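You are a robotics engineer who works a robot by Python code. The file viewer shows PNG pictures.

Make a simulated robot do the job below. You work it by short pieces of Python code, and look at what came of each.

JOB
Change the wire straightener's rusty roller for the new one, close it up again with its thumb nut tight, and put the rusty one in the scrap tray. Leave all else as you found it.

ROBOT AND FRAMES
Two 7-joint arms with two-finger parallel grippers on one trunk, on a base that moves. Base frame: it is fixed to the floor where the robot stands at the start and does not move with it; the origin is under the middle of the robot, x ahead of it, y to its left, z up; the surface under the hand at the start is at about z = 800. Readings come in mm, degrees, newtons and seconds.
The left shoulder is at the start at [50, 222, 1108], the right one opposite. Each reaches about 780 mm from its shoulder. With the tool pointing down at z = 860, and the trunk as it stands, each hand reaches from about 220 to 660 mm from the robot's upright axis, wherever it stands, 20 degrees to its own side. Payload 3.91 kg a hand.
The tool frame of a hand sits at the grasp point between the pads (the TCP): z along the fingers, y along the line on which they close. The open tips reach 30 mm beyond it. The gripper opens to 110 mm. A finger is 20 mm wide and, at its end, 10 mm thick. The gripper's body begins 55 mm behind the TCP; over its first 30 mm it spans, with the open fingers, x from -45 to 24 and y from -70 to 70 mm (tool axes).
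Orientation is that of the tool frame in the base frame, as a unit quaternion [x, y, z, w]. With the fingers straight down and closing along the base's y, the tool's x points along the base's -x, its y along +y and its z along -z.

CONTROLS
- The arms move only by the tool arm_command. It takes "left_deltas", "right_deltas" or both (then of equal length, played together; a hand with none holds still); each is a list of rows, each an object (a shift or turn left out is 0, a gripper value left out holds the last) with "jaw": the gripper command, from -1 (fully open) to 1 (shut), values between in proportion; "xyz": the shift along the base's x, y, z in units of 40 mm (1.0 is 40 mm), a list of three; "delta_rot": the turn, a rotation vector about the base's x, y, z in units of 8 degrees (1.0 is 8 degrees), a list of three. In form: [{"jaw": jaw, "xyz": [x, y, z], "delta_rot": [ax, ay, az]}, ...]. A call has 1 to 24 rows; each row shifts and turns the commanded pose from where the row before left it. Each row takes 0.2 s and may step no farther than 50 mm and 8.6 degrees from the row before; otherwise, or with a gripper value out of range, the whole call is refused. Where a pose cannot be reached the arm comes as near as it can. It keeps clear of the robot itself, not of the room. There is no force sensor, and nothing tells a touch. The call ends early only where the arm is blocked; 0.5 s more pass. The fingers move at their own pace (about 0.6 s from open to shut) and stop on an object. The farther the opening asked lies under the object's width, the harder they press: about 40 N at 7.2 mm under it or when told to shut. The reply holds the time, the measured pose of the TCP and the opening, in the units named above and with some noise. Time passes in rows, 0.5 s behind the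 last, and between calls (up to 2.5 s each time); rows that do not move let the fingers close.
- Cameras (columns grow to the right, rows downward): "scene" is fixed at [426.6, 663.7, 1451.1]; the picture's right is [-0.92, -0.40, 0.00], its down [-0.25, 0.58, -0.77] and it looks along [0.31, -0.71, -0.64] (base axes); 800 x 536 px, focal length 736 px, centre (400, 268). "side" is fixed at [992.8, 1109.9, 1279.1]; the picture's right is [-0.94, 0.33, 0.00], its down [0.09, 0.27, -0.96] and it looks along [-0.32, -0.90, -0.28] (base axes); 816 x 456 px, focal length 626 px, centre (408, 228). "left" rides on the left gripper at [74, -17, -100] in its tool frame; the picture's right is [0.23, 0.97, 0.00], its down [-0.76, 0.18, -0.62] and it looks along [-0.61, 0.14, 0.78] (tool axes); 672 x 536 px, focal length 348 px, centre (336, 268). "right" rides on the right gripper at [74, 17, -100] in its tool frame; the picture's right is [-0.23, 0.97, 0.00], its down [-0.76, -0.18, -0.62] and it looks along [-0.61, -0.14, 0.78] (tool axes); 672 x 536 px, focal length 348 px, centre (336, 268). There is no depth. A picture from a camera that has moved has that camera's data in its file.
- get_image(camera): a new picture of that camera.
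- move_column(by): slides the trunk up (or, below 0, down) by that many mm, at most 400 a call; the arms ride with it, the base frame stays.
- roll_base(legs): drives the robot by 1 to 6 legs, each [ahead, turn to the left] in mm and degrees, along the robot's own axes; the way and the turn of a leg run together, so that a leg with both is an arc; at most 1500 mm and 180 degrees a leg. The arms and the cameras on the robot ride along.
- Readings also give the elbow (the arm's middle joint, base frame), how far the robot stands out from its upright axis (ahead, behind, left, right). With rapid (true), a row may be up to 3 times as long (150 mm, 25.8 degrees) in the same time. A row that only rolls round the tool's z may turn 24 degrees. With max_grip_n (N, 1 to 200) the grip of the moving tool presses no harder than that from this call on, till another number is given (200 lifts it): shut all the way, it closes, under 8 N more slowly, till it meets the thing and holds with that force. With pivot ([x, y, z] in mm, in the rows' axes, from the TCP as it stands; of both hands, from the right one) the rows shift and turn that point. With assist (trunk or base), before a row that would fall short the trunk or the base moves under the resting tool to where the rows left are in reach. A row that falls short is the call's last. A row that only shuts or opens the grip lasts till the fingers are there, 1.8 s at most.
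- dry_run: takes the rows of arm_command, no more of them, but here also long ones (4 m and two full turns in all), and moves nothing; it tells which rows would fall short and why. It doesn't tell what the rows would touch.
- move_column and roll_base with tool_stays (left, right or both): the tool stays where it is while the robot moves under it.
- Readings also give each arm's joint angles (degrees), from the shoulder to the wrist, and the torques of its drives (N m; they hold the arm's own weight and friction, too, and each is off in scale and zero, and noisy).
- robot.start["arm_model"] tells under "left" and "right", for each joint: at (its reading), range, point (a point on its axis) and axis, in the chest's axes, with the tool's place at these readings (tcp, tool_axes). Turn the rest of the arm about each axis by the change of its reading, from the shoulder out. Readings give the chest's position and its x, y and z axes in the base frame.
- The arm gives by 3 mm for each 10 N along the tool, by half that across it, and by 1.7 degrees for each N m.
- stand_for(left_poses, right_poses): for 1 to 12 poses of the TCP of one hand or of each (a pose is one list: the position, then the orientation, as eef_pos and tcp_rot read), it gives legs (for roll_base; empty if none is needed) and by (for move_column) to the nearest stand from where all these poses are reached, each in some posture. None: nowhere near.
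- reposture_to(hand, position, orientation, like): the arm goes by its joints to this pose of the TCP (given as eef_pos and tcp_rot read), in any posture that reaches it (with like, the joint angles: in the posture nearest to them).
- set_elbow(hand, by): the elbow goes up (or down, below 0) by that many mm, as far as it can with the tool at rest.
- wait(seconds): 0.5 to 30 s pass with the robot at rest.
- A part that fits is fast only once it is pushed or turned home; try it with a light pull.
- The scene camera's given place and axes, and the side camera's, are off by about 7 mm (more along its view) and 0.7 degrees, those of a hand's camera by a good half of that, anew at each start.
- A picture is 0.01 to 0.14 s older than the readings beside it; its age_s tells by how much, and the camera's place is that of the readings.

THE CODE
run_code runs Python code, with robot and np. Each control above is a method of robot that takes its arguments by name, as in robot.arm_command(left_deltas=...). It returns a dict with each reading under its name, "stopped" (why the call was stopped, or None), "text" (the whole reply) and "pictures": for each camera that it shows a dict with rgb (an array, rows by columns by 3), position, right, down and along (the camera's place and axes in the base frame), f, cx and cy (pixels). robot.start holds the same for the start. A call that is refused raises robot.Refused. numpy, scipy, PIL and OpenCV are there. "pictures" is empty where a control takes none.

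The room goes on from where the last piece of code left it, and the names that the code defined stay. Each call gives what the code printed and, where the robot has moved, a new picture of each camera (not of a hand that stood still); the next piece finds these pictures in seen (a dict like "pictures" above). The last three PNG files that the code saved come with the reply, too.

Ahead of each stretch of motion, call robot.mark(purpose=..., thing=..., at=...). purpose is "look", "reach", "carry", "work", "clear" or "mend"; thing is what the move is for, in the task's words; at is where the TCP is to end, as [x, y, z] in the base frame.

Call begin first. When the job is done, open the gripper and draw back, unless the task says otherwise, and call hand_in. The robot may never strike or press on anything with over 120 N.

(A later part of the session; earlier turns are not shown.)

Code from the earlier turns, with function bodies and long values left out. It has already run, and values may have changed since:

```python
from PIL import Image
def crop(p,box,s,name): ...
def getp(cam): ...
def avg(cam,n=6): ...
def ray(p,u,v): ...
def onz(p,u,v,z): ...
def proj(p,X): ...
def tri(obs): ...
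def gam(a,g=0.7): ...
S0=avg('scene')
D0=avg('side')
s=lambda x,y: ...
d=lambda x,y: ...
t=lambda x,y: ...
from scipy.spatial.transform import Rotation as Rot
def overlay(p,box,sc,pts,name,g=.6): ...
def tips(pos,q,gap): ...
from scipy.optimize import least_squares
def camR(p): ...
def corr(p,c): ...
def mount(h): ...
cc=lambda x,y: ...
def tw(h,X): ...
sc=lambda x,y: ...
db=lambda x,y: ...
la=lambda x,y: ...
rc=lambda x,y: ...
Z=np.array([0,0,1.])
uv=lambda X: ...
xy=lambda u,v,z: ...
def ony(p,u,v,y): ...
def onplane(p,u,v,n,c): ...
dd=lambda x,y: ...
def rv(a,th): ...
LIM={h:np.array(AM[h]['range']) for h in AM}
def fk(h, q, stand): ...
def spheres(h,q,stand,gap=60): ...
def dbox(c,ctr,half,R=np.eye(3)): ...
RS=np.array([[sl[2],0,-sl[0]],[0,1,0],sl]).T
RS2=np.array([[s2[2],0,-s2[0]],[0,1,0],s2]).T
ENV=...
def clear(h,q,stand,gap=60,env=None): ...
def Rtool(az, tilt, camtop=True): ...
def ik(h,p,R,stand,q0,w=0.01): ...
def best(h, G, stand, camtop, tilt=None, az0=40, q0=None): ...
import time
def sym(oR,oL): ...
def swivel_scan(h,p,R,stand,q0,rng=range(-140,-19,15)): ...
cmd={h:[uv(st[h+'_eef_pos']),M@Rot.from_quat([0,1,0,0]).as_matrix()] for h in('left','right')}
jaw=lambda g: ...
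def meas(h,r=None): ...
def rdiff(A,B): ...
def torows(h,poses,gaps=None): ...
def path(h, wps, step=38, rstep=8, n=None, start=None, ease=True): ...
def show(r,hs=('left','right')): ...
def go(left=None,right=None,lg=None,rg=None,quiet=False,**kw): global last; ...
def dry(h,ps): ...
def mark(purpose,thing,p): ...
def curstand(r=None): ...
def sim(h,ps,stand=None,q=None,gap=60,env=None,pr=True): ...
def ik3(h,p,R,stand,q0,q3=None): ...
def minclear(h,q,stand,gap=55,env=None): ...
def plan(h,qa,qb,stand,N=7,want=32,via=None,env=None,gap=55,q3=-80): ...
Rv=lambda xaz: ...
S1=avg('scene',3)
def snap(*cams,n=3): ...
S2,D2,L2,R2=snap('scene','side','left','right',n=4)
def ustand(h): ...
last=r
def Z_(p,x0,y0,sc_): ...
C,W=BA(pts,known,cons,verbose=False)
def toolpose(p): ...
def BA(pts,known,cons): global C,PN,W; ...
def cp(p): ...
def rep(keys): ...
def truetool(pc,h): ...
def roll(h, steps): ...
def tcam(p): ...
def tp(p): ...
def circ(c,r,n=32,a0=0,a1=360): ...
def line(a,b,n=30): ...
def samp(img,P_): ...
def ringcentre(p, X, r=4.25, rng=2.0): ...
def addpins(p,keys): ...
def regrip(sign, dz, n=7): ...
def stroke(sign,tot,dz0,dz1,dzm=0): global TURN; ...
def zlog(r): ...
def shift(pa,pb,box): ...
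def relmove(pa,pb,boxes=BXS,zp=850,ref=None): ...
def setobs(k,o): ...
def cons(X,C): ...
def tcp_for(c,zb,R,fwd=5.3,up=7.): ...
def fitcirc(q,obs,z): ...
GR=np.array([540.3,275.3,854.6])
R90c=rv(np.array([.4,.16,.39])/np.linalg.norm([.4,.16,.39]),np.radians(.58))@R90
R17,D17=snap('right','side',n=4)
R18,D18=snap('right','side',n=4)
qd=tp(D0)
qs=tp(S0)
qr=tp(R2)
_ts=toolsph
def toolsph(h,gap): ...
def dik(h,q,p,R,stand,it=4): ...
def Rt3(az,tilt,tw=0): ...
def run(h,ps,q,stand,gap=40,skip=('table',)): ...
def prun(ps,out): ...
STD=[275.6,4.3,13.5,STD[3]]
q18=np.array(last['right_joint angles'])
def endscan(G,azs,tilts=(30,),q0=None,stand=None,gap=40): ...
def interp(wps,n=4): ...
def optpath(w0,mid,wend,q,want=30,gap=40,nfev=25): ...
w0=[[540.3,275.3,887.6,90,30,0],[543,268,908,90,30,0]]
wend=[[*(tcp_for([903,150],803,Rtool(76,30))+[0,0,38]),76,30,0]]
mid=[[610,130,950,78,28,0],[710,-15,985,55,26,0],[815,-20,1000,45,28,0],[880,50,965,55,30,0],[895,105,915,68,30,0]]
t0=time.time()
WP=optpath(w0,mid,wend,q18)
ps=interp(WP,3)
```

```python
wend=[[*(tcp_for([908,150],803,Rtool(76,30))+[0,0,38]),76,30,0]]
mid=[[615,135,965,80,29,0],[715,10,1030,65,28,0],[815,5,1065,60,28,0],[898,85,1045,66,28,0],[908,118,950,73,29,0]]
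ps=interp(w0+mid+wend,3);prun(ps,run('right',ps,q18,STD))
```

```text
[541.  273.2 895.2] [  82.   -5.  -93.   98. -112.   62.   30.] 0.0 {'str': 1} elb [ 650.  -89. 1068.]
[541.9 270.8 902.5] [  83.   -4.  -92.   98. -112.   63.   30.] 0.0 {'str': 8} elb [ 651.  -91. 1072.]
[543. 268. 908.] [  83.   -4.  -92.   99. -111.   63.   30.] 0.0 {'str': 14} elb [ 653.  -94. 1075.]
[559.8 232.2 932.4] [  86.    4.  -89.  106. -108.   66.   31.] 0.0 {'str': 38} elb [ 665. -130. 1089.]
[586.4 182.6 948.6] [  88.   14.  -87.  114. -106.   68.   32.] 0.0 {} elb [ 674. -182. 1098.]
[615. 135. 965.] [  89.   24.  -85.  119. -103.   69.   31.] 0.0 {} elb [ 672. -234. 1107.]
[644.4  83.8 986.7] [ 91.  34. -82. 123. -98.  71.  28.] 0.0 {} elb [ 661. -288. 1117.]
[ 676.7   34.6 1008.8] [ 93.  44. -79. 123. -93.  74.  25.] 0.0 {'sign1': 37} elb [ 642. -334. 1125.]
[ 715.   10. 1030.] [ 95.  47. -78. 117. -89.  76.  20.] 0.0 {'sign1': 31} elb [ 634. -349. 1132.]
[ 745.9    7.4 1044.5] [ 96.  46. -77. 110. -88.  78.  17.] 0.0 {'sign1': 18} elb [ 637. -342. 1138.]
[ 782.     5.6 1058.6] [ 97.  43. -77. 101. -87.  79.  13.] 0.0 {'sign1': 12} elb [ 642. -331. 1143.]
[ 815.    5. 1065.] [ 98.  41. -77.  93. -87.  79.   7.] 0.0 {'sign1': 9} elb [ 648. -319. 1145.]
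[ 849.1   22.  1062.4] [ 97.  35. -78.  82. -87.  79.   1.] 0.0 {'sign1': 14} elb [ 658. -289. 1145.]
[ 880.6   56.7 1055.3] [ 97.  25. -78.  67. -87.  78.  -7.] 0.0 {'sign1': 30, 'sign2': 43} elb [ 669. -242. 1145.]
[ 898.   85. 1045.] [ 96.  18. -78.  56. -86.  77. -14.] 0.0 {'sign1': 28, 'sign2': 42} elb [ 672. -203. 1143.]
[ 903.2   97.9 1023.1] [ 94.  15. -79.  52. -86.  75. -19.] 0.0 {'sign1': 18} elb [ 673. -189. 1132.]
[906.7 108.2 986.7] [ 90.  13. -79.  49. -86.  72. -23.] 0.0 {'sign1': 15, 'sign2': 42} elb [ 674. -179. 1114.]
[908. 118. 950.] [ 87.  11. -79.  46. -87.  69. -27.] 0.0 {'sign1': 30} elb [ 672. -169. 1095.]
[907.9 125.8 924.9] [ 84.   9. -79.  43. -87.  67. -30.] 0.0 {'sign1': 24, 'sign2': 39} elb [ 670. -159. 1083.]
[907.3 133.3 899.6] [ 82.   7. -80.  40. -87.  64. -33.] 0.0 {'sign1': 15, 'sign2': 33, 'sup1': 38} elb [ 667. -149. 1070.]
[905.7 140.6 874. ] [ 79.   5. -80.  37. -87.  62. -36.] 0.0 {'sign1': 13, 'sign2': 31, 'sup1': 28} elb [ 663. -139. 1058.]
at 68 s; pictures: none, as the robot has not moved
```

```python
def cost(wps,q,gap=40,want=34,n=3):
    out=run('right',interp(wps,n),q,STD,gap);c=0
    for i,(qq,e,dct,J) in enumerate(out):
        for k,v in dct.items():
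            m=v.min()+(25 if k=='str' else 0);c+=(max(want-m,0)/10)**4
        c+=e*5+max(0,qq[3]-136)**2+max(0,27-qq[3])**2*.5
    A=np.array(wps)*[1,1,1,3,3,3];d_=np.diff(A,axis=0);l=np.linalg.norm(d_,axis=1);un=d_/l[:,None]
    return c+l.sum()*.03+3*(1-(un[1:]*un[:-1]).sum(1)).sum()+.01*(np.array(wps)[:,5]**2).sum()
def es(fun,x0,sig,T=70,lam=16,seed=0):
    rg=np.random.default_rng(seed);x=np.array(x0,float);sig=np.array(sig,float);bx,bf=x.copy(),fun(x);t0=time.time();s_=1.
    while time.time()-t0<T:
        Zs=rg.standard_normal((lam//2,)+x.shape);Zs=np.concatenate([Zs,-Zs]);F=np.array([fun(x+s_*sig*z) for z in Zs]);i=np.argsort(F)[:lam//3]
        w=np.log(len(i)+.5)-np.log(np.arange(1,len(i)+1));w/=w.sum()
        if F[i[0]]<bf: bf,bx=F[i[0]],x+s_*sig*Zs[i[0]]
        x=x+s_*sig*np.tensordot(w,Zs[i],1);s_=max(.15,1-.9*(time.time()-t0)/T)
    fx=fun(x);return (x,fx) if fx<bf else (bx,bf)
def endw(e,dz): return [*(tcp_for([e[0],154],803,Rtool(e[1],e[2]))+[0,0,dz]),e[1],e[2],0]
def build(x): e=x[-1,[0,3,4]];return w0+[list(a) for a in x[:-1]]+[endw(e,38),endw(e,2)]
x0=np.array([[615,135,965,80,29,0],[715,0,1035,65,28,0],[818,-5,1080,62,28,0],[900,75,1050,68,28,0],[912,110,950,75,29,0],[908,0,0,79,30,0]],float)
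sig=np.array([[8,8,8,2,1,1]]*5+[[1.5,0,0,1.5,1,0]])
x,fx=es(lambda x:cost(build(x),q18)+max(0,904-x[-1,0])**2+.05*(x[-1,4]-30)**2,x0,sig,T=80);WP=build(x);print(fx);print(np.array(WP))
ps=interp(WP,3);prun(ps,run('right',ps,q18,STD))
```

```text
54.91705164639761
[[ 540.3  275.3  887.6   90.    30.     0. ]
 [ 543.   268.   908.    90.    30.     0. ]
 [ 606.1  162.3  955.5   79.4   30.7   -2.2]
 [ 735.2   -5.4 1040.7   65.7   27.8    1.4]
 [ 821.1  -17.5 1074.4   60.1   25.7    0.3]
 [ 910.1   64.2 1048.6   69.8   24.3    1.4]
 [ 924.8   77.3 1025.9   72.9   27.6   -0.5]
 [ 920.2  143.2  872.8   67.9   34.3    0. ]
 [ 920.2  143.2  836.8   67.9   34.3    0. ]]
[541.  273.2 895.2] [  82.   -5.  -93.   98. -112.   62.   30.] 0.0 {'str': 1} elb [ 650.  -89. 1068.]
[541.9 270.8 902.5] [  83.   -4.  -92.   98. -112.   63.   30.] 0.0 {'str': 8} elb [ 651.  -91. 1072.]
[543. 268. 908.] [  83.   -4.  -92.   99. -111.   63.   30.] 0.0 {'str': 14} elb [ 653.  -94. 1075.]
[557.7 239.6 928.2] [  85.    2.  -89.  105. -109.   65.   31.] 0.0 {'str': 34} elb [ 663. -123. 1086.]
[581.3 200.5 941.7] [  87.   11.  -88.  112. -109.   66.   33.] 0.0 {} elb [ 672. -166. 1094.]
[606.1 162.3 955.5] [  88.   19.  -86.  117. -107.   68.   33.] 0.0 {} elb [ 674. -208. 1102.]
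[644.5  96.4 983.7] [  91.   33.  -83.  122. -100.   70.   29.] 0.0 {} elb [ 664. -279. 1115.]
[ 685.8   32.  1012.4] [ 93.  45. -79. 121. -92.  73.  22.] 0.0 {'sign1': 32} elb [ 640. -339. 1126.]
[ 735.2   -5.4 1040.7] [ 96.  49. -77. 113. -86.  77.  15.] 0.0 {'sign1': 33} elb [ 629. -357. 1135.]
[ 761.9  -11.3 1054.5] [ 97.  47. -77. 107. -85.  79.  12.] 0.0 {'sign1': 31} elb [ 632. -350. 1141.]
[ 792.7  -15.7 1068.2] [ 99.  45. -77.  99. -84.  82.   9.] 0.0 {'sign1': 32} elb [ 637. -339. 1148.]
[ 821.1  -17.5 1074.4] [ 99.  42. -78.  91. -84.  83.   4.] 0.0 {'sign1': 32} elb [ 643. -325. 1152.]
[ 854.3   -0.7 1071. ] [ 99.  35. -78.  79. -84.  83.  -3.] 0.0 {'sign1': 33, 'sign2': 44} elb [ 656. -294. 1153.]
[ 884.7   34.3 1061.8] [ 98.  26. -79.  64. -84.  83. -12.] 0.0 {'sign2': 43} elb [ 668. -244. 1153.]
[ 910.1   64.2 1048.6] [ 97.  16. -79.  47. -84.  82. -23.] 0.0 {'sign1': 43, 'sign2': 33} elb [ 671. -193. 1151.]
[ 916.5   68.9 1042.8] [ 97.  14. -79.  43. -83.  82. -27.] 0.0 {'sign1': 43, 'sign2': 33, 'wall': 39} elb [ 671. -183. 1148.]
[ 922.3   73.1 1034.6] [ 96.  13. -78.  41. -83.  80. -31.] 0.0 {'sign1': 43, 'sign2': 33, 'wall': 33} elb [ 672. -178. 1143.]
[ 924.8   77.3 1025.9] [ 95.  13. -78.  40. -83.  78. -33.] 0.0 {'sign1': 41, 'sign2': 30, 'wall': 30} elb [ 672. -176. 1137.]
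[923.6 104.2 979.5] [ 89.  12. -78.  43. -84.  70. -30.] 0.0 {'sign1': 32, 'sign2': 36, 'wall': 34} elb [ 673. -173. 1109.]
[921.4 131.  927.1] [ 84.  10. -80.  43. -87.  61. -27.] 0.0 {'sign1': 26, 'sign2': 34, 'wall': 38} elb [ 670. -161. 1081.]
[920.2 143.2 872.8] [ 79.   7. -81.  39. -88.  55. -28.] 0.0 {'sign1': 18, 'sign2': 26, 'sup1': 34, 'wall': 41} elb [ 664. -147. 1053.]
[920.2 143.2 861. ] [ 77.   6. -81.  38. -88.  54. -29.] 0.0 {'sign1': 21, 'sign2': 23, 'sup1': 30, 'wall': 41} elb [ 662. -144. 1048.]
[920.2 143.2 849. ] [ 76.   5. -80.  36. -88.  53. -30.] 0.0 {'sign1': 24, 'sign2': 21, 'sup1': 27, 'wall': 41} elb [ 660. -140. 1042.]
[920.2 143.2 836.8] [ 75.   4. -80.  34. -88.  52. -32.] 0.0 {'sign1': 27, 'sign2': 19, 'sup1': 24, 'wall': 41} elb [ 658. -136. 1037.]
at 68 s; pictures: none, as the robot has not moved
```

```python
def wp2(w): return (np.array(w[:3],float),Rt3(*w[3:]))
WA=[[543,268,908,90,30,0],[606,162,955,79.5,30,0],[735,-5,1041,66,28,0],[821,-17,1074,61,26.5,0],[905,60,1050,68,26,0],[921,84,1012,71,28.5,0]]
ps=path('right',[wp2(w) for w in WA],step=38)
out=run('right',ps,q18,STD);prun(ps,out);tx=dry('right',ps);print(len(ps),tx)
if tx.startswith('every') and min(min(v.min() for k,v in o[2].items() if k!='str') for o in out)>24:
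    r=go(right=ps,rg=0)
    R19,D19,S19=snap('right','side','scene',n=4);rd19=dict(last)
    crop(gam(R19['rgb'],.5),(120,0,560,340),3,'a.png');crop(gam(D19['rgb'],.6),(190,70,400,320),4.5,'b.png')
```

```text
[542.5 269.3 906. ] [  83.   -4.  -92.   99. -111.   63.   30.] 0.0 {'str': 12} elb [ 652.  -93. 1074.]
[553.5 247.1 924.4] [  85.    1.  -90.  104. -110.   65.   33.] 0.0 {'str': 30} elb [ 661. -114. 1084.]
[572.2 215.  936.8] [  86.    7.  -88.  109. -109.   67.   34.] 0.0 {'str': 43} elb [ 669. -148. 1091.]
[593.8 180.6 947.6] [  87.   15.  -87.  114. -108.   68.   35.] 0.0 {} elb [ 674. -186. 1097.]
[613.8 149.8 960.6] [  89.   21.  -85.  117. -105.   69.   34.] 0.0 {} elb [ 674. -220. 1104.]
[632.8 117.1 974.7] [  90.   28.  -84.  120. -102.   70.   31.] 0.0 {} elb [ 669. -255. 1111.]
[652.  83. 989.] [ 91.  35. -82. 122. -98.  71.  28.] 0.0 {} elb [ 660. -291. 1117.]
[ 672.1   50.5 1003.4] [ 92.  41. -80. 122. -94.  72.  24.] 0.0 {'sign1': 38} elb [ 648. -322. 1122.]
[ 693.8   22.7 1017.8] [ 93.  46. -78. 120. -90.  74.  20.] 0.0 {'sign1': 31} elb [ 637. -344. 1127.]
[ 717.7    2.6 1031.9] [ 95.  49. -77. 117. -87.  76.  16.] 0.0 {'sign1': 34} elb [ 630. -356. 1131.]
[ 745.2   -7.5 1046.2] [ 96.  48. -77. 111. -86.  78.  12.] 0.0 {'sign1': 31} elb [ 630. -355. 1136.]
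[ 781.   -13.9 1063.4] [ 98.  46. -76. 102. -84.  80.   8.] 0.0 {'sign1': 32} elb [ 635. -344. 1143.]
[ 816.9  -17.  1073.8] [ 99.  43. -77.  92. -84.  82.   3.] 0.0 {'sign1': 32} elb [ 642. -329. 1149.]
[ 848.    -5.9 1071.7] [ 98.  38. -77.  82. -84.  82.  -4.] 0.0 {'sign1': 33} elb [ 653. -305. 1149.]
[ 877.5   23.8 1064.3] [ 98.  29. -78.  69. -84.  81. -11.] 0.0 {'sign1': 40, 'sign2': 41} elb [ 665. -264. 1149.]
[ 900.9   54.6 1053. ] [ 97.  21. -78.  56. -84.  81. -18.] 0.0 {'sign1': 39, 'sign2': 32} elb [ 671. -219. 1148.]
[ 915.9   75.1 1030.1] [ 95.  16. -78.  48. -84.  78. -25.] 0.0 {'sign1': 34, 'sign2': 28, 'wall': 41} elb [ 673. -193. 1137.]
[ 921.   84. 1012.] [ 93.  14. -78.  45. -84.  75. -28.] 0.0 {'sign1': 35, 'sign2': 29, 'wall': 36} elb [ 673. -184. 1127.]
18 every row is in reach
t 71.7 stopped None chest [261.5, -79.3, 1107.2]
right pos [ 923.5   83.7 1010.5] err [ 2.5 -0.3 -1.5] roterr [-0.17, 0.26, -0.24] gap 0.2 q [92.8, 13.2, -77.3, 43.1, -84.8, 76.1, -28.1] tq [16.41, -0.83, 4.54, -0.05, 0.15, -0.56, 0.04] elbow [ 670.6 -177.3 1125.4]
at 72 s; pictures: scene, right, side, a.png, b.png
```

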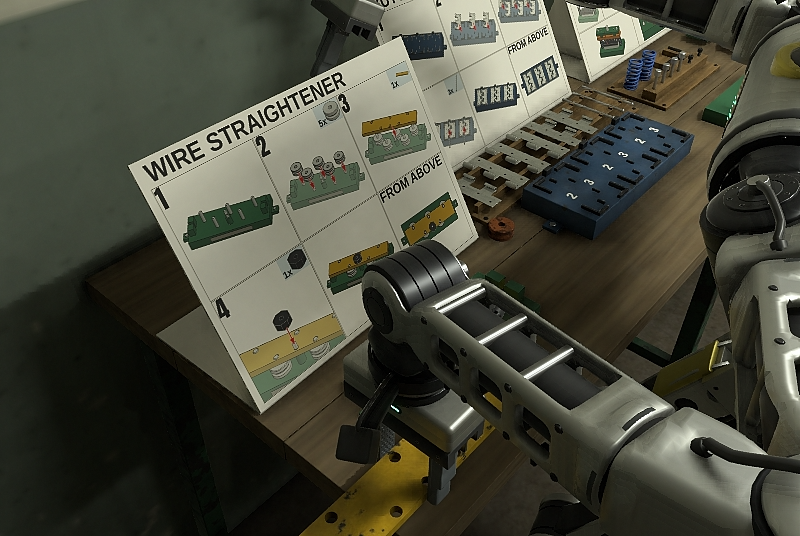

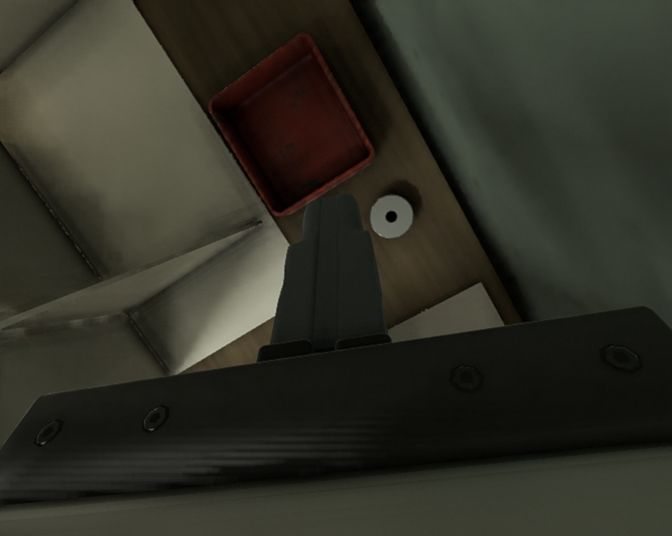

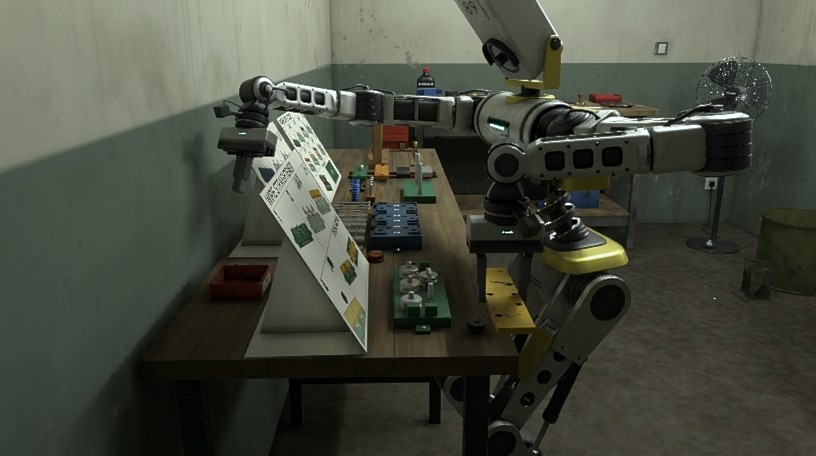

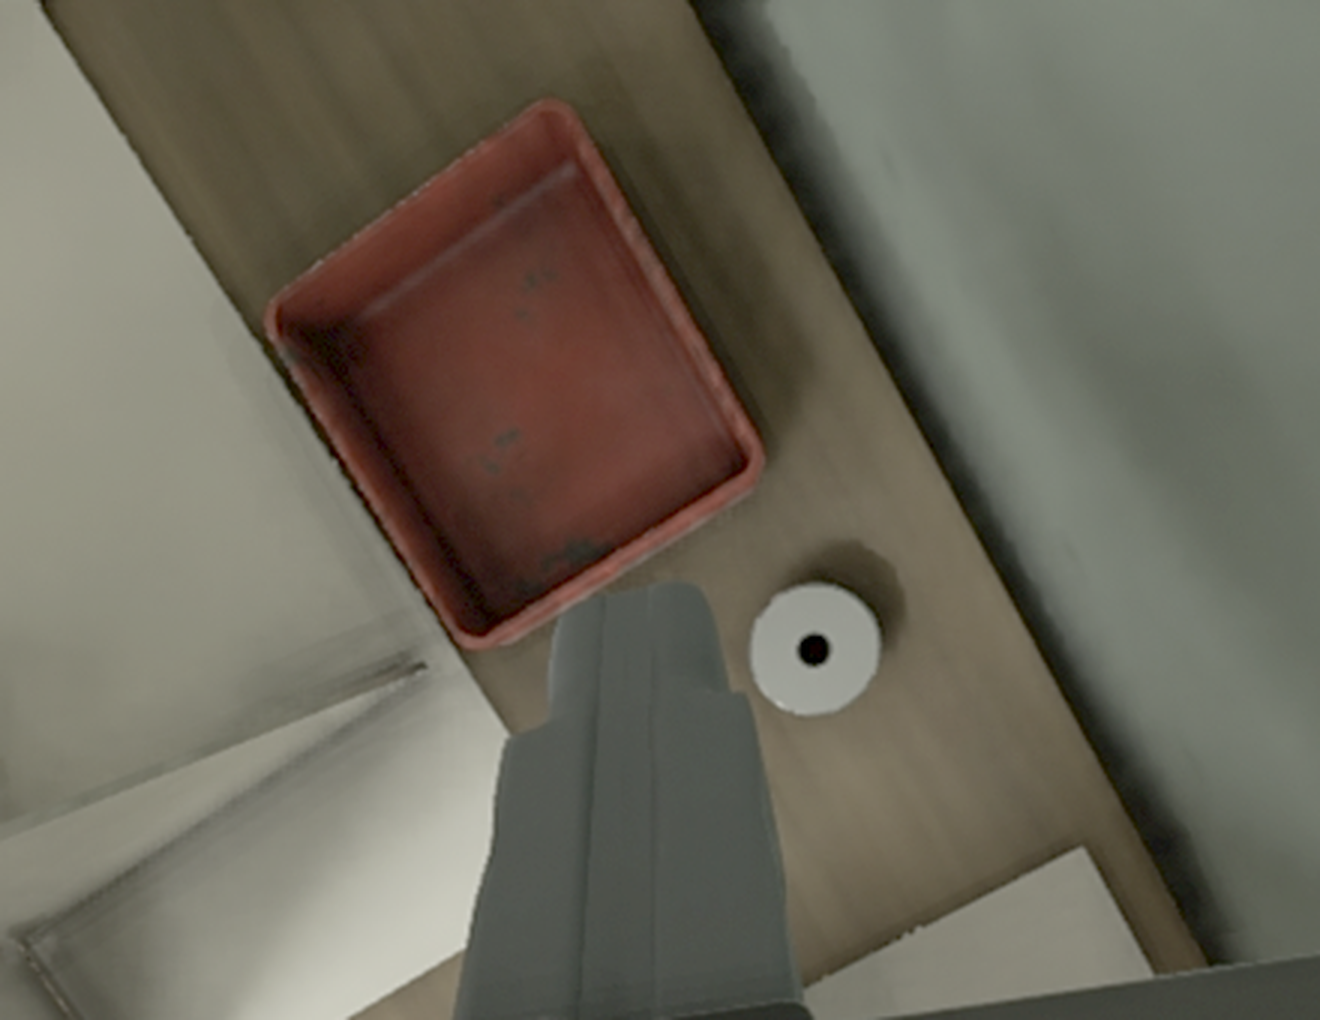

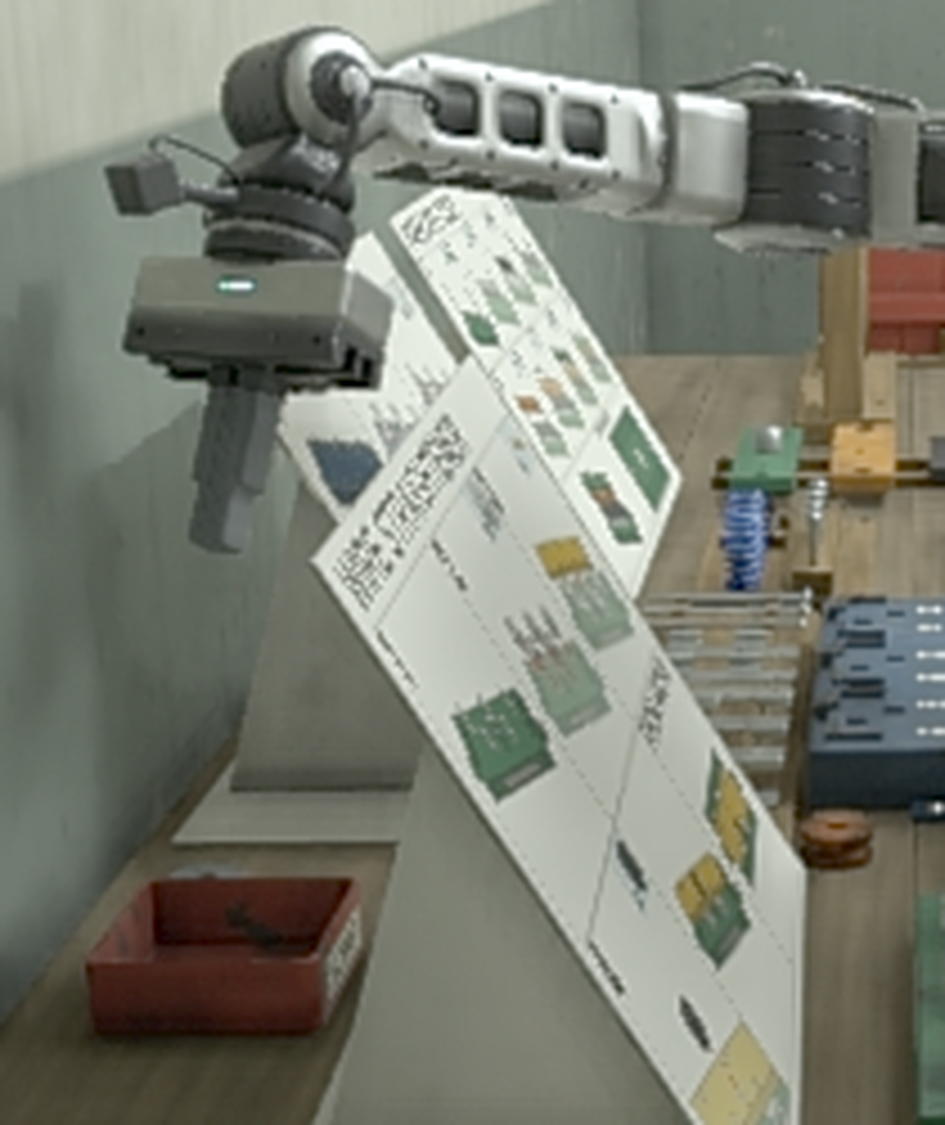

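```python
print('roller in grip, R17->R18',shift(R17,R18,(292,192,332,218)),shift(R17,R18,(360,228,380,256)))
df=np.abs(S19['rgb'].astype(int)-S1['rgb'].astype(int)).max(2);Image.fromarray(np.clip(df*5,0,255).astype(np.uint8)).resize((1400,938)).save('a.png')
a=crop(gam(S19['rgb'],.6),(440,170,570,270),10,'b.png')
crop(gam(R19['rgb'],.5),(0,0,672,420),2.2,'c.png')
for n,b in{'TL':(118,152,145,178),'TR':(396,30,420,52),'BL':(248,400,272,422),'BR':(470,225,490,243)}.items(): print(n,shift(S0,S19,b))
```

```text
roller in grip, R17->R18 [0.3 0.2 0.8] [-3.2 -1.   0.9]
TL [-2.3  0.5  0.9]
TR [-7.8 -1.9  0.7]
BL [ 0.6 -1.2  0.9]
BR [-6.  -3.9  0.9]
at 72 s; pictures: a.png, b.png, c.png
```

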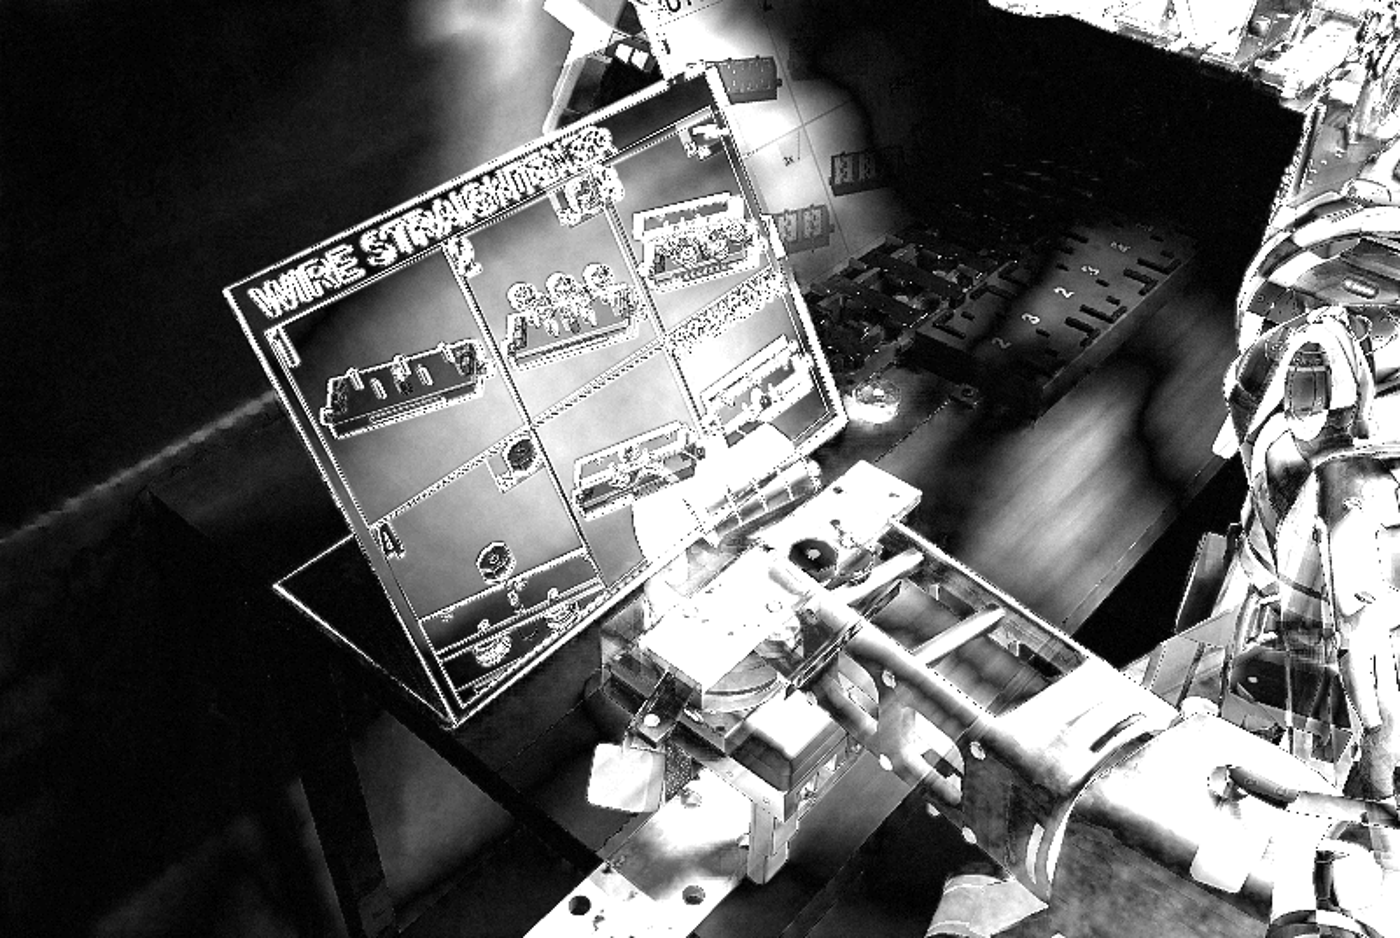

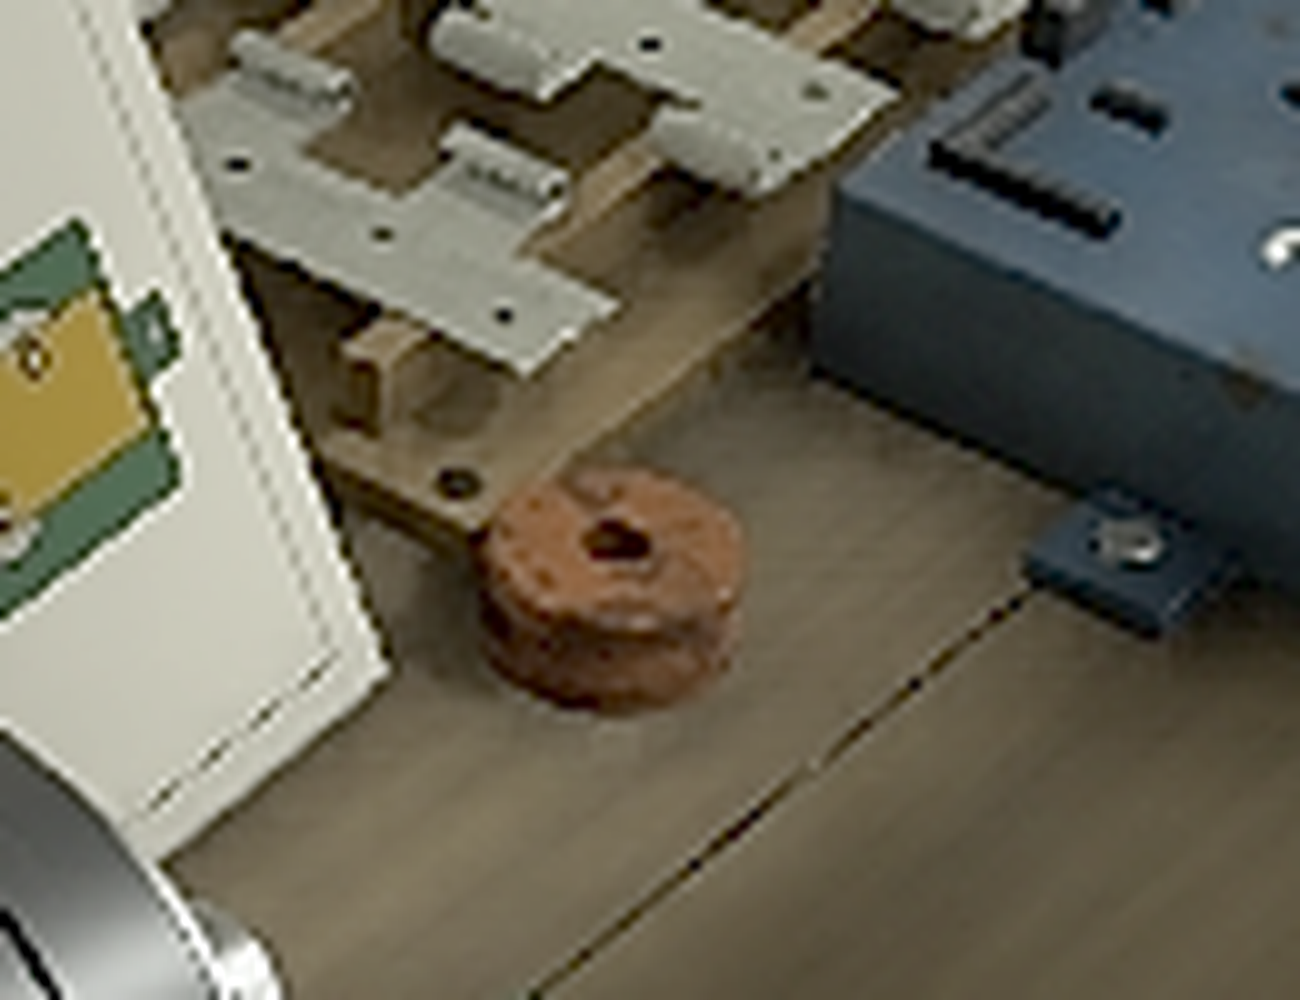

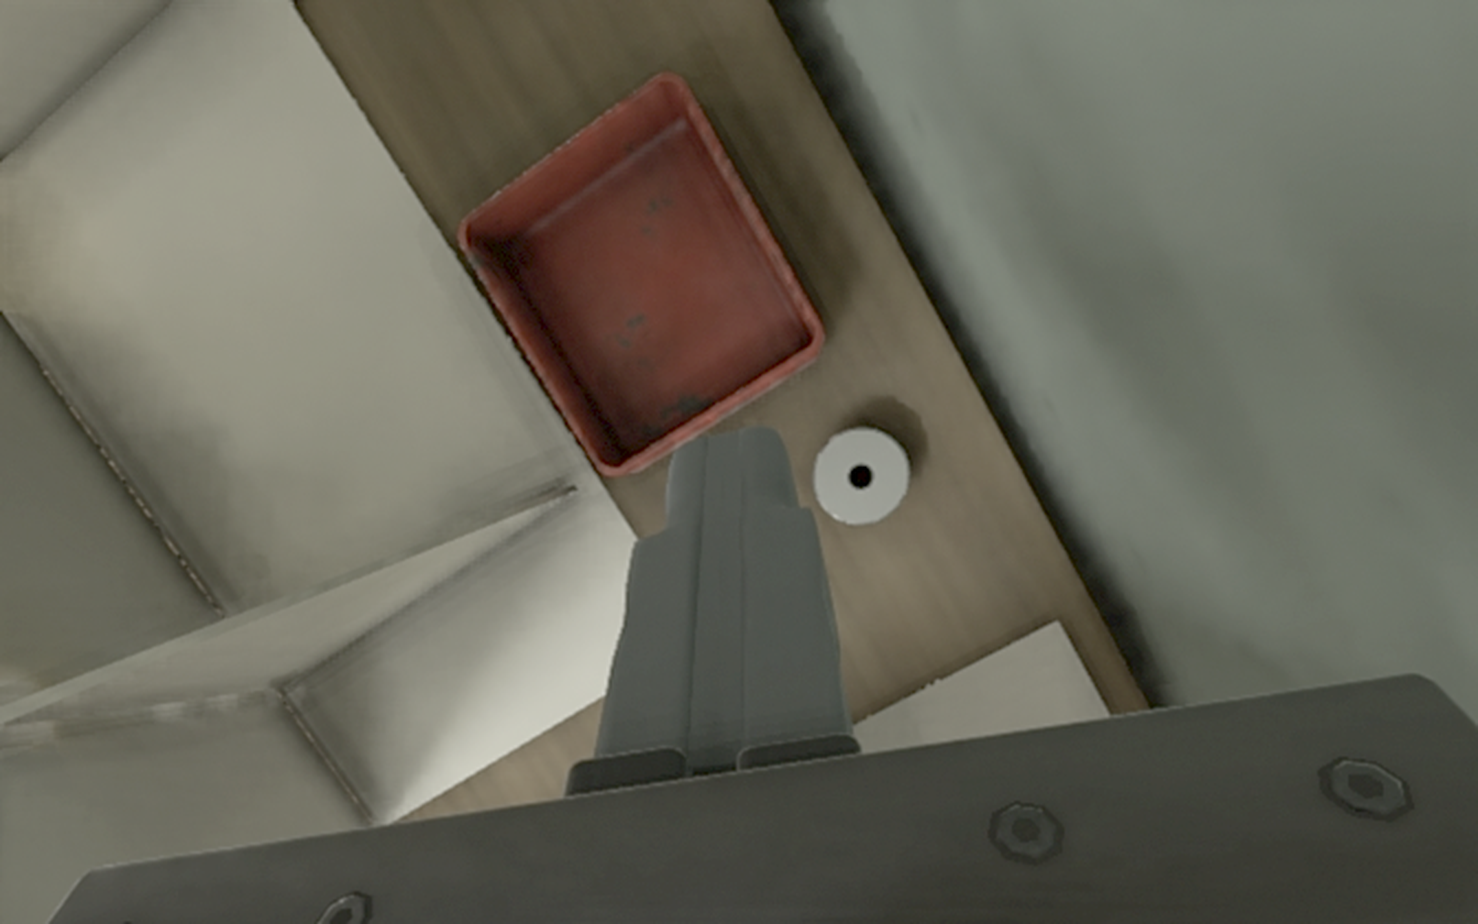

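```python
qs=tp(S0);cor={k:uv(W[k]) for k in('sTL','sTR','sBL','sBR')}
sh={'sTL':(-2.3,.3),'sTR':(-7.3,-2.8),'sBL':(-1.5,-.7),'sBR':(-6,-3.9)};cc0=np.array([728,254,0.])
mv=lambda X,x:(X-cc0)@rv([0,0,1],np.radians(x[2])).T+cc0+[x[0],x[1],0]
o=least_squares(lambda x:np.concatenate([proj(qs,mv(cor[k],x))-proj(qs,cor[k])-sh[k] for k in cor]),[0,0,0]);SX=o.x;print('sign moved',SX,o.fun)
for k in cor: print(k,mv(cor[k],SX))
Rz=rv([0,0,1],np.radians(SX[2]))
for k in('sign1','sup1'): ENV[k]=(mv(ENV[k][0],SX),ENV[k][1],Rz@ENV[k][2])
q=tp(R19);a_=Z_(R19,120,0,3);c_=Z_(R19,0,0,2.2)
print('true tool',truetool(cp(R19),'right')[0],meas('right')[0],cmd['right'][0])
for z in(815,817): print('roller',z,fitcirc(q,[a_(*e) for e in[(750,650),(817,582),(881,645),(812,716),(770,600),(862,693),(861,599),(769,697)]],z),onz(q,*a_(814,650)[1:3],z))
print('tri',tri([(q,*a_(814,650)[1:3]),(tp(D0),*t(412,297))]))
for n,e in{'FL':(262,312),'BL':(553,88),'BR':(772,468),'FR':(470,660)}.items(): print('tray rim',n,onz(q,*a_(*e)[1:3],833))
for n,e in{'in BR':(748,465),'in FR':(478,637)}.items(): print(n,onz(q,*a_(*e)[1:3],833))
print('floor BL',onz(q,*a_(575,165)[1:3],803),'gusset',onz(q,*c_(577,488)[1:3],803),'foot2',onz(q,*c_(1058,621)[1:3],802),'s1 BR',onz(q,*c_(373,824)[1:3],803),'foot back',onz(q,*c_(635,538)[1:3],802),'table back',onz(q,*c_(1148,706)[1:3],800))
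RU=onz(tp(S19),440+617/10-.5,170+541/10-.5,816);print('rusty',RU)
STD=[275.6,4.3,13.5,1108];q19=np.array(last['right_joint angles']);print(fk('right',q19,STD)[0])
```

```text
sign moved [6.6 0.7 1.2] [-0.8 -0.1 -0.2  1.   0.9 -0.8  0.2  0.5]
sTL [ 803.8  466.4 1064.6]
sTR [ 811.1   48.1 1064.3]
sBL [655.8 462.4 802.6]
sBR [664.1  44.2 804.4]
true tool [ 923.1   83.8 1010.4] [ 923.5   83.7 1010.5] [ 921.   84. 1012.]
roller 815 ([950.82, 75.94, 19.11], 0.41) [950.5  75.8 815. ]
roller 817 ([950.78, 76.06, 18.99], 0.4) [950.5  76.  817. ]
tri (array([950.1,  75.9, 818.1]), [array([-0.4,  0.4]), array([-0.2,  0. ])])
tray rim FL [866.2 232.7 833. ]
tray rim BL [962.6 234.8 833. ]
tray rim BR [964.1 124.7 833. ]
tray rim FR [865.3 123.8 833. ]
in BR [959.  128.7 833. ]
in FR [870.8 128.1 833. ]
floor BL [959.3 228.9 803. ] gusset [844.2 132.4 803. ] foot2 [991.8 -18.5 802. ] s1 BR [666.9  48.2 803. ] foot back [854.4 101.3 802. ] table back [1007.6  -70.4  800. ]
rusty [650.3   7.4 816. ]
[ 923.5   84.  1012. ]
at 72 s; pictures: none, as the robot has not moved
```

```python
ENV['tray']=(np.array([915,179,816.5]),np.array([49.5,55,17]),np.eye(3))
NEW=np.array([950.6,76,800.5])
def tcp_deep(c,zb,R,corner=1.5,ahead=4.):
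    # lowest corner of the pad: 'corner' above zb and 'ahead' mm short of the roller's axis
    hd=R[:,2]*[1,1,0];hd/=np.linalg.norm(hd);low=np.array([c[0],c[1],zb+corner])-hd*ahead
    return low+10*R[:,0]-30*R[:,2]
def approach(az,tl,dzs=(130,100,70,40,20,0)):
    R=Rtool(az,tl);g=tcp_deep(NEW,800.5,R);ps=path('right',[(g+Z*dzs[0],R)],step=20,rstep=4);out=run('right',ps,q19,STD,48);q=out[-1][0];res=[]
    for dz in dzs:
        q,e=dik('right',q,g+Z*dz,R,STD,10);dct,_,_,J=clear('right',q,STD,48);m={k:v.min() for k,v in dct.items() if k not in('table','tray')};k=min(m,key=m.get);res.append((round(m[k]),k[0]+k[-1]))
    return res,q.round(),round(e,1),round(dct['tray'].min())
for tl in(16,20,24,28):
    for az in(20,35,50,65): print(tl,az,*approach(az,tl))
```

```text
16 20 [(-5, 'wl'), (-5, 'wl'), (-5, 'wl'), (-5, 'wl'), (-6, 's1'), (-2, 'wl')] [ 81.  -6. -90.  14. -97.  66.  15.] 3.5 12
16 35 [(-4, 'wl'), (-4, 'wl'), (-4, 'wl'), (-4, 'wl'), (-4, 'wl'), (-1, 'wl')] [ 81.  -8. -87.   7. -93.  65.  -7.] 6.1 14
16 50 [(3, 'wl'), (1, 'wl'), (2, 'wl'), (3, 'wl'), (4, 's2'), (245, 'hs')] [ 170.  -23.  -38.    2.  -47.  115. -172.] 672.8 593
16 65 [(-5, 's1'), (36, 'hs'), (245, 'hs'), (3, 's2'), (-6, 's2'), (245, 'hs')] [ -66.  -23. -147.    2. -164. -115.  172.] 1057.4 593
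20 20 [(5, 'wl'), (5, 'wl'), (5, 'wl'), (3, 's1'), (5, 'wl'), (5, 'wl')] [  81.    2.  -92.   30. -101.   62.   25.] 0.0 11
20 35 [(5, 'wl'), (5, 'wl'), (5, 'wl'), (5, 'wl'), (5, 'wl'), (5, 'wl')] [ 80.   4. -89.  30. -97.  62.   5.] 0.0 13
20 50 [(8, 'wl'), (8, 'wl'), (8, 'wl'), (2, 's2'), (-3, 's2'), (-6, 's2')] [ 79.   2. -85.  22. -92.  63. -18.] 0.0 18
20 65 [(8, 'wl'), (8, 'wl'), (-5, 's2'), (-14, 's2'), (-18, 's2'), (245, 'hs')] [ -66.  -23. -147.    2. -164. -115.  172.] 1056.5 593
24 20 [(13, 's2'), (9, 's2'), (3, 's1'), (1, 's1'), (7, 's1'), (14, 's1')] [  80.    7.  -93.   41. -106.   59.   32.] 0.0 11
24 35 [(2, 's2'), (4, 's2'), (15, 's2'), (15, 'wl'), (12, 's2'), (7, 's2')] [  79.    9.  -90.   40. -101.   58.   12.] 0.0 14
24 50 [(6, 's2'), (14, 's2'), (10, 's2'), (-2, 's2'), (-10, 's2'), (-15, 's2')] [ 78.   9. -85.  35. -94.  59. -12.] 0.0 18
24 65 [(6, 's2'), (4, 's2'), (-9, 's2'), (-23, 's2'), (-29, 's2'), (-29, 's2')] [ 78.   3. -80.  21. -87.  63. -39.] 0.0 24
28 20 [(11, 's2'), (8, 's2'), (-5, 's1'), (-1, 's1'), (7, 's1'), (13, 's1')] [  80.   11.  -94.   49. -111.   56.   39.] 0.0 11
28 35 [(-1, 's2'), (-2, 's2'), (9, 's2'), (17, 's1'), (12, 's2'), (5, 's2')] [  79.   13.  -90.   48. -104.   54.   17.] 0.0 14
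28 50 [(0, 's2'), (9, 's2'), (5, 's2'), (-3, 's2'), (-12, 's2'), (-21, 's2')] [ 77.  13. -85.  43. -96.  54.  -8.] 0.0 19
28 65 [(0, 's2'), (-4, 's2'), (-10, 's2'), (-23, 's2'), (-33, 's2'), (-35, 's2')] [ 76.   9. -80.  31. -88.  59. -35.] 0.0 25
at 72 s; pictures: none, as the robot has not moved
```

```python
ENVT=ENV.pop('tray')
def final(az,tl,q3=None,stand=None):
    R=Rtool(az,tl);g=tcp_deep(NEW,800.5,R);q,e=ik3('right',g,R,stand or STD,np.array([80,9,-90,44,-103,57,20.]),q3);c,r_,_,_,J=spheres('right',q,stand or STD,48)
    m={k:dbox(c,*ENV[k])-r_ for k in('sign1','sign2','wall')};return {k:(round(v.min()),int(v.argmin())) for k,v in m.items()},round(J[3][2]),round(e,1)
print(len(toolsph('right',48)))
for tl in(23,26,29,32):
    for az in(15,22,29): print(tl,az,final(az,tl,-92))
for q3 in(-130,-110,-90,-70,-50): print(q3,final(22,27,q3),final(22,27,q3,STD[:3]+[1040]))
```

```text
47
23 15 ({'sign1': (7, 52), 'sign2': (30, 15), 'wall': (14, 4)}, 1057, np.float64(0.0))
23 22 ({'sign1': (16, 52), 'sign2': (26, 48), 'wall': (13, 4)}, 1057, np.float64(0.0))
23 29 ({'sign1': (24, 51), 'sign2': (16, 48), 'wall': (13, 4)}, 1057, np.float64(0.0))
26 15 ({'sign1': (7, 51), 'sign2': (26, 15), 'wall': (23, 4)}, 1054, np.float64(0.0))
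26 22 ({'sign1': (16, 51), 'sign2': (26, 48), 'wall': (21, 4)}, 1054, np.float64(0.0))
26 29 ({'sign1': (25, 51), 'sign2': (15, 48), 'wall': (20, 4)}, 1055, np.float64(0.0))
29 15 ({'sign1': (6, 51), 'sign2': (23, 15), 'wall': (31, 4)}, 1051, np.float64(0.0))
29 22 ({'sign1': (16, 51), 'sign2': (27, 15), 'wall': (30, 4)}, 1051, np.float64(0.0))
29 29 ({'sign1': (26, 50), 'sign2': (15, 48), 'wall': (28, 4)}, 1052, np.float64(0.0))
32 15 ({'sign1': (5, 51), 'sign2': (20, 15), 'wall': (40, 4)}, 1048, np.float64(0.0))
32 22 ({'sign1': (15, 50), 'sign2': (24, 15), 'wall': (38, 4)}, 1048, np.float64(0.0))
32 29 ({'sign1': (24, 47), 'sign2': (16, 48), 'wall': (36, 4)}, 1049, np.float64(0.0))
-130 ({'sign1': (9, 51), 'sign2': (27, 48), 'wall': (24, 4)}, 1115, np.float64(0.0)) ({'sign1': (11, 51), 'sign2': (27, 48), 'wall': (24, 4)}, 1092, np.float64(0.0))
-110 ({'sign1': (13, 51), 'sign2': (27, 48), 'wall': (24, 4)}, 1084, np.float64(0.0)) ({'sign1': (16, 51), 'sign2': (27, 48), 'wall': (24, 4)}, 1057, np.float64(0.0))
-90 ({'sign1': (16, 51), 'sign2': (27, 48), 'wall': (24, 4)}, 1050, np.float64(0.0)) ({'sign1': (19, 51), 'sign2': (27, 48), 'wall': (24, 4)}, 1019, np.float64(0.0))
-70 ({'sign1': (16, 51), 'sign2': (26, 48), 'wall': (24, 4)}, 1017, np.float64(0.0)) ({'sign1': (20, 51), 'sign2': (26, 48), 'wall': (24, 4)}, 981, np.float64(0.0))
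-50 ({'sign1': (15, 51), 'sign2': (25, 48), 'wall': (24, 4)}, 988, np.float64(0.0)) ({'sign1': (19, 51), 'sign2': (26, 48), 'wall': (24, 4)}, 948, np.float64(0.0))
at 72 s; pictures: none, as the robot has not moved
```

```python
AZN,TLN=25.5,26;RN=Rtool(AZN,TLN);GN=tcp_deep(NEW,800.5,RN);print(GN)
wa=[[921,84,1012,71,28.5,0]];we=[[*(GN+Z*22),AZN,TLN,0],[*GN,AZN,TLN,0]]
x0=np.array([[925,92,975,58,27,0],[935,88,925,42,26,0],[940,80,885,31,26,0]],float)
x,fx=es(lambda x:cost(wa+[list(a) for a in x]+we,q19,48,want=30,n=4),x0,np.array([[5,6,8,3,1.5,1.5]]*3),T=60);WN=wa+[list(a) for a in x]+we;print(fx);print(np.array(WN))
ps=interp(WN,4);prun(ps,run('right',ps,q19,STD,48))
```

```text
[943.2  72.5 833.3]
48.5633790971536
[[ 921.    84.  1012.    71.    28.5    0. ]
 [ 932.2   94.7  979.9   60.6   24.7   -1.5]
 [ 933.5   93.1  943.    53.9   22.5   -4. ]
 [ 934.3   84.5  906.    53.7   21.4   -4.2]
 [ 943.2   72.5  855.3   25.5   26.     0. ]
 [ 943.2   72.5  833.3   25.5   26.     0. ]]
[ 924.9   88.1 1004.9] [ 93.  12. -78.  43. -86.  75. -25.] 0.0 {'sign1': 28, 'sign2': 29, 'wall': 33} elb [ 673. -174. 1125.]
[928.3  91.5 997.1] [ 92.  11. -79.  41. -87.  75. -23.] 0.0 {'sign1': 27, 'sign2': 29, 'wall': 31} elb [ 672. -166. 1124.]
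[930.8  93.8 988.8] [ 92.   9. -80.  39. -88.  74. -22.] 0.0 {'sign1': 27, 'sign2': 29, 'wall': 30} elb [ 671. -159. 1122.]
[932.2  94.7 979.9] [ 92.   9. -81.  39. -89.  73. -20.] 0.0 {'sign1': 27, 'sign2': 29, 'wall': 30} elb [ 671. -156. 1119.]
[932.7  94.5 971.5] [ 91.   9. -82.  39. -90.  73. -18.] 0.0 {'sign1': 29, 'sign2': 30, 'wall': 30} elb [ 671. -155. 1116.]
[933.   94.2 962.4] [ 90.   8. -83.  39. -90.  72. -16.] 0.0 {'sign1': 31, 'sign2': 30, 'wall': 31} elb [ 671. -154. 1113.]
[933.3  93.7 952.8] [ 90.   8. -83.  39. -91.  71. -15.] 0.0 {'sign1': 36, 'sign2': 31, 'wall': 31} elb [ 671. -153. 1109.]
[933.5  93.1 943. ] [ 89.   8. -84.  39. -92.  71. -14.] 0.0 {'sign1': 38, 'sign2': 33, 'wall': 31} elb [ 670. -152. 1105.]
[933.7  91.7 933.6] [ 88.   8. -84.  39. -92.  70. -15.] 0.0 {'sign1': 33, 'sign2': 34, 'wall': 30} elb [ 670. -152. 1101.]
[933.9  89.3 923.5] [ 87.   8. -84.  38. -92.  70. -15.] 0.0 {'sign1': 30, 'sign2': 32, 'wall': 30} elb [ 670. -152. 1096.]
[934.1  86.6 913.8] [ 86.   8. -84.  38. -92.  69. -15.] 0.0 {'sign1': 28, 'sign2': 28, 'wall': 29} elb [ 670. -153. 1091.]
[934.3  84.5 906. ] [ 86.   8. -85.  38. -92.  69. -15.] 0.0 {'sign1': 27, 'sign2': 24, 'wall': 29} elb [ 670. -154. 1087.]
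[936.2  80.3 891.6] [ 84.  10. -86.  41. -94.  66.  -9.] 0.0 {'sign1': 24, 'sign2': 20, 'wall': 25} elb [ 671. -162. 1080.]
[939.2  76.4 881. ] [ 84.  12. -88.  45. -98.  63.   7.] 0.0 {'sign1': 19, 'sign2': 23, 'wall': 22} elb [ 671. -170. 1076.]
[942.   73.6 870.2] [  83.   12.  -91.   48. -103.   60.   22.] 0.0 {'sign1': 13, 'sign2': 22, 'wall': 20} elb [ 671. -172. 1073.]
[943.2  72.5 855.3] [  82.   11.  -92.   48. -106.   59.   29.] 0.0 {'sign1': 14, 'sign2': 24, 'wall': 21} elb [ 670. -170. 1067.]
[943.2  72.5 850.8] [  82.   11.  -92.   47. -106.   58.   29.] 0.0 {'sign1': 15, 'sign2': 26, 'wall': 21} elb [ 670. -169. 1064.]
[943.2  72.5 845.4] [  81.   11.  -92.   47. -106.   58.   29.] 0.0 {'sign1': 17, 'sign2': 24, 'wall': 21} elb [ 669. -168. 1062.]
[943.2  72.5 839.4] [  81.   11.  -92.   46. -106.   57.   29.] 0.0 {'sign1': 18, 'sign2': 23, 'wall': 21} elb [ 668. -166. 1059.]
[943.2  72.5 833.3] [  80.   10.  -93.   45. -106.   57.   28.] 0.0 {'sign1': 20, 'sign2': 21, 'wall': 21} elb [ 668. -165. 1056.]
at 72 s; pictures: none, as the robot has not moved
```

```python
AZN=26.5;RN=Rtool(AZN,TLN);GN=tcp_deep(NEW,800.5,RN)
OFF=np.array([-1.5,0,1.2])   # the hand stands about this far from its aim out here, with the sign reversed
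WN=[[932,94.5,980,60.5,24.7,-1],[933.5,93,943,54,22.8,-2],[935,85,906,47,23,-2],[941,76,868,33,25.3,0],[*(GN+Z*17),29,TLN,0],[*GN,AZN,TLN,0]]
ps=path('right',[wp2(w) for w in WN],step=14,rstep=4);prun(ps,run('right',ps,q19,STD,48))
ps=path('right',[(wp2(w)[0]+OFF,wp2(w)[1]) for w in WN[:4]],step=22,rstep=5.5);tx=dry('right',ps);print(len(ps),tx)
if tx.startswith('every'):
    mark('reach','new roller',GN)
    r=go(right=ps,rg=50)
    R20,D20,S20=snap('right','side','scene',n=4);rd20=dict(last)
    crop(gam(R20['rgb'],.55),(170,30,510,340),4,'a.png');crop(gam(D20['rgb'],.6),(190,120,370,320),5.5,'b.png');crop(gam(S20['rgb'],.6),(330,0,560,160),5,'c.png')
    for n,b in{'TR':(390,27,414,49),'BR':(464,221,484,239),'s2':(545,70,580,100)}.items(): print(n,shift(S19,S20,b))
```

```text
[ 923.9   87.  1006.3] [ 92.  13. -78.  43. -86.  75. -26.] 0.0 {'sign1': 27, 'sign2': 28, 'wall': 34} elb [ 673. -177. 1125.]
[928.8  92.  994.6] [ 92.  11. -79.  40. -87.  74. -23.] 0.0 {'sign1': 27, 'sign2': 28, 'wall': 31} elb [ 672. -165. 1123.]
[931.8  94.4 982.3] [ 92.   9. -81.  39. -89.  74. -20.] 0.0 {'sign1': 27, 'sign2': 29, 'wall': 30} elb [ 671. -157. 1120.]
[932.6  94.3 969.3] [ 91.   9. -82.  39. -90.  73. -17.] 0.0 {'sign1': 29, 'sign2': 29, 'wall': 31} elb [ 671. -156. 1115.]
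[933.1  93.8 955.6] [ 90.   9. -83.  39. -91.  72. -14.] 0.0 {'sign1': 35, 'sign2': 30, 'wall': 31} elb [ 671. -155. 1110.]
[933.5  92.9 942.1] [ 89.   8. -84.  40. -92.  71. -12.] 0.0 {'sign1': 37, 'sign2': 31, 'wall': 29} elb [ 671. -154. 1104.]
[934.   90.7 928.3] [ 88.   9. -85.  41. -93.  69.  -8.] 0.0 {'sign1': 29, 'sign2': 30, 'wall': 28} elb [ 671. -158. 1097.]
[934.5  87.2 914.8] [ 86.  10. -85.  43. -94.  67.  -5.] 0.0 {'sign1': 24, 'sign2': 29, 'wall': 27} elb [ 671. -162. 1091.]
[935.2  84.4 903.2] [ 85.  11. -86.  44. -95.  66.  -1.] 0.0 {'sign1': 20, 'sign2': 28, 'wall': 26} elb [ 672. -166. 1086.]
[936.4  82.1 893.9] [ 85.  11. -87.  45. -97.  64.   4.] 0.0 {'sign1': 17, 'sign2': 27, 'wall': 25} elb [ 672. -169. 1082.]
[937.9  80.1 885.6] [ 84.  12. -88.  46. -99.  63.   9.] 0.0 {'sign1': 15, 'sign2': 26, 'wall': 23} elb [ 671. -171. 1078.]
[939.5  78.  877. ] [  83.   12.  -89.   47. -101.   61.   14.] 0.0 {'sign1': 14, 'sign2': 25, 'wall': 22} elb [ 671. -172. 1075.]
[941.2  75.7 866.8] [  83.   12.  -90.   47. -102.   60.   19.] 0.0 {'sign1': 15, 'sign2': 25, 'wall': 21} elb [ 671. -172. 1070.]
[943.2  72.6 853.6] [  82.   12.  -91.   47. -104.   58.   23.] 0.0 {'sign1': 20, 'sign2': 21, 'wall': 20} elb [ 670. -172. 1064.]
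[943.3  72.4 840.1] [  80.   11.  -92.   46. -105.   57.   26.] 0.0 {'sign1': 21, 'sign2': 20, 'wall': 21} elb [ 668. -168. 1058.]
[943.3  72.4 833.3] [  80.   11.  -92.   45. -106.   56.   27.] 0.0 {'sign1': 21, 'sign2': 19, 'wall': 21} elb [ 668. -166. 1055.]
10 every row is in reach
t 74.0 stopped None chest [261.6, -79.4, 1107.2]
right pos [939.4  75.7 868. ] err [-0.1 -0.3 -1.2] roterr [-0.18, -0.08, -0.01] gap 49.7 q [82.8, 12.3, -90.0, 48.2, -102.5, 60.1, 19.2] tq [16.39, -0.28, 4.57, -0.26, -0.12, -0.52, 0.02] elbow [ 670.4 -171.6 1067.2]
TR [ 0.1 -0.1  0.7]
BR [ 0. -0.  1.]
s2 [0. 0. 1.]
at 74 s; pictures: scene, right, side, a.png, b.png, c.png
```

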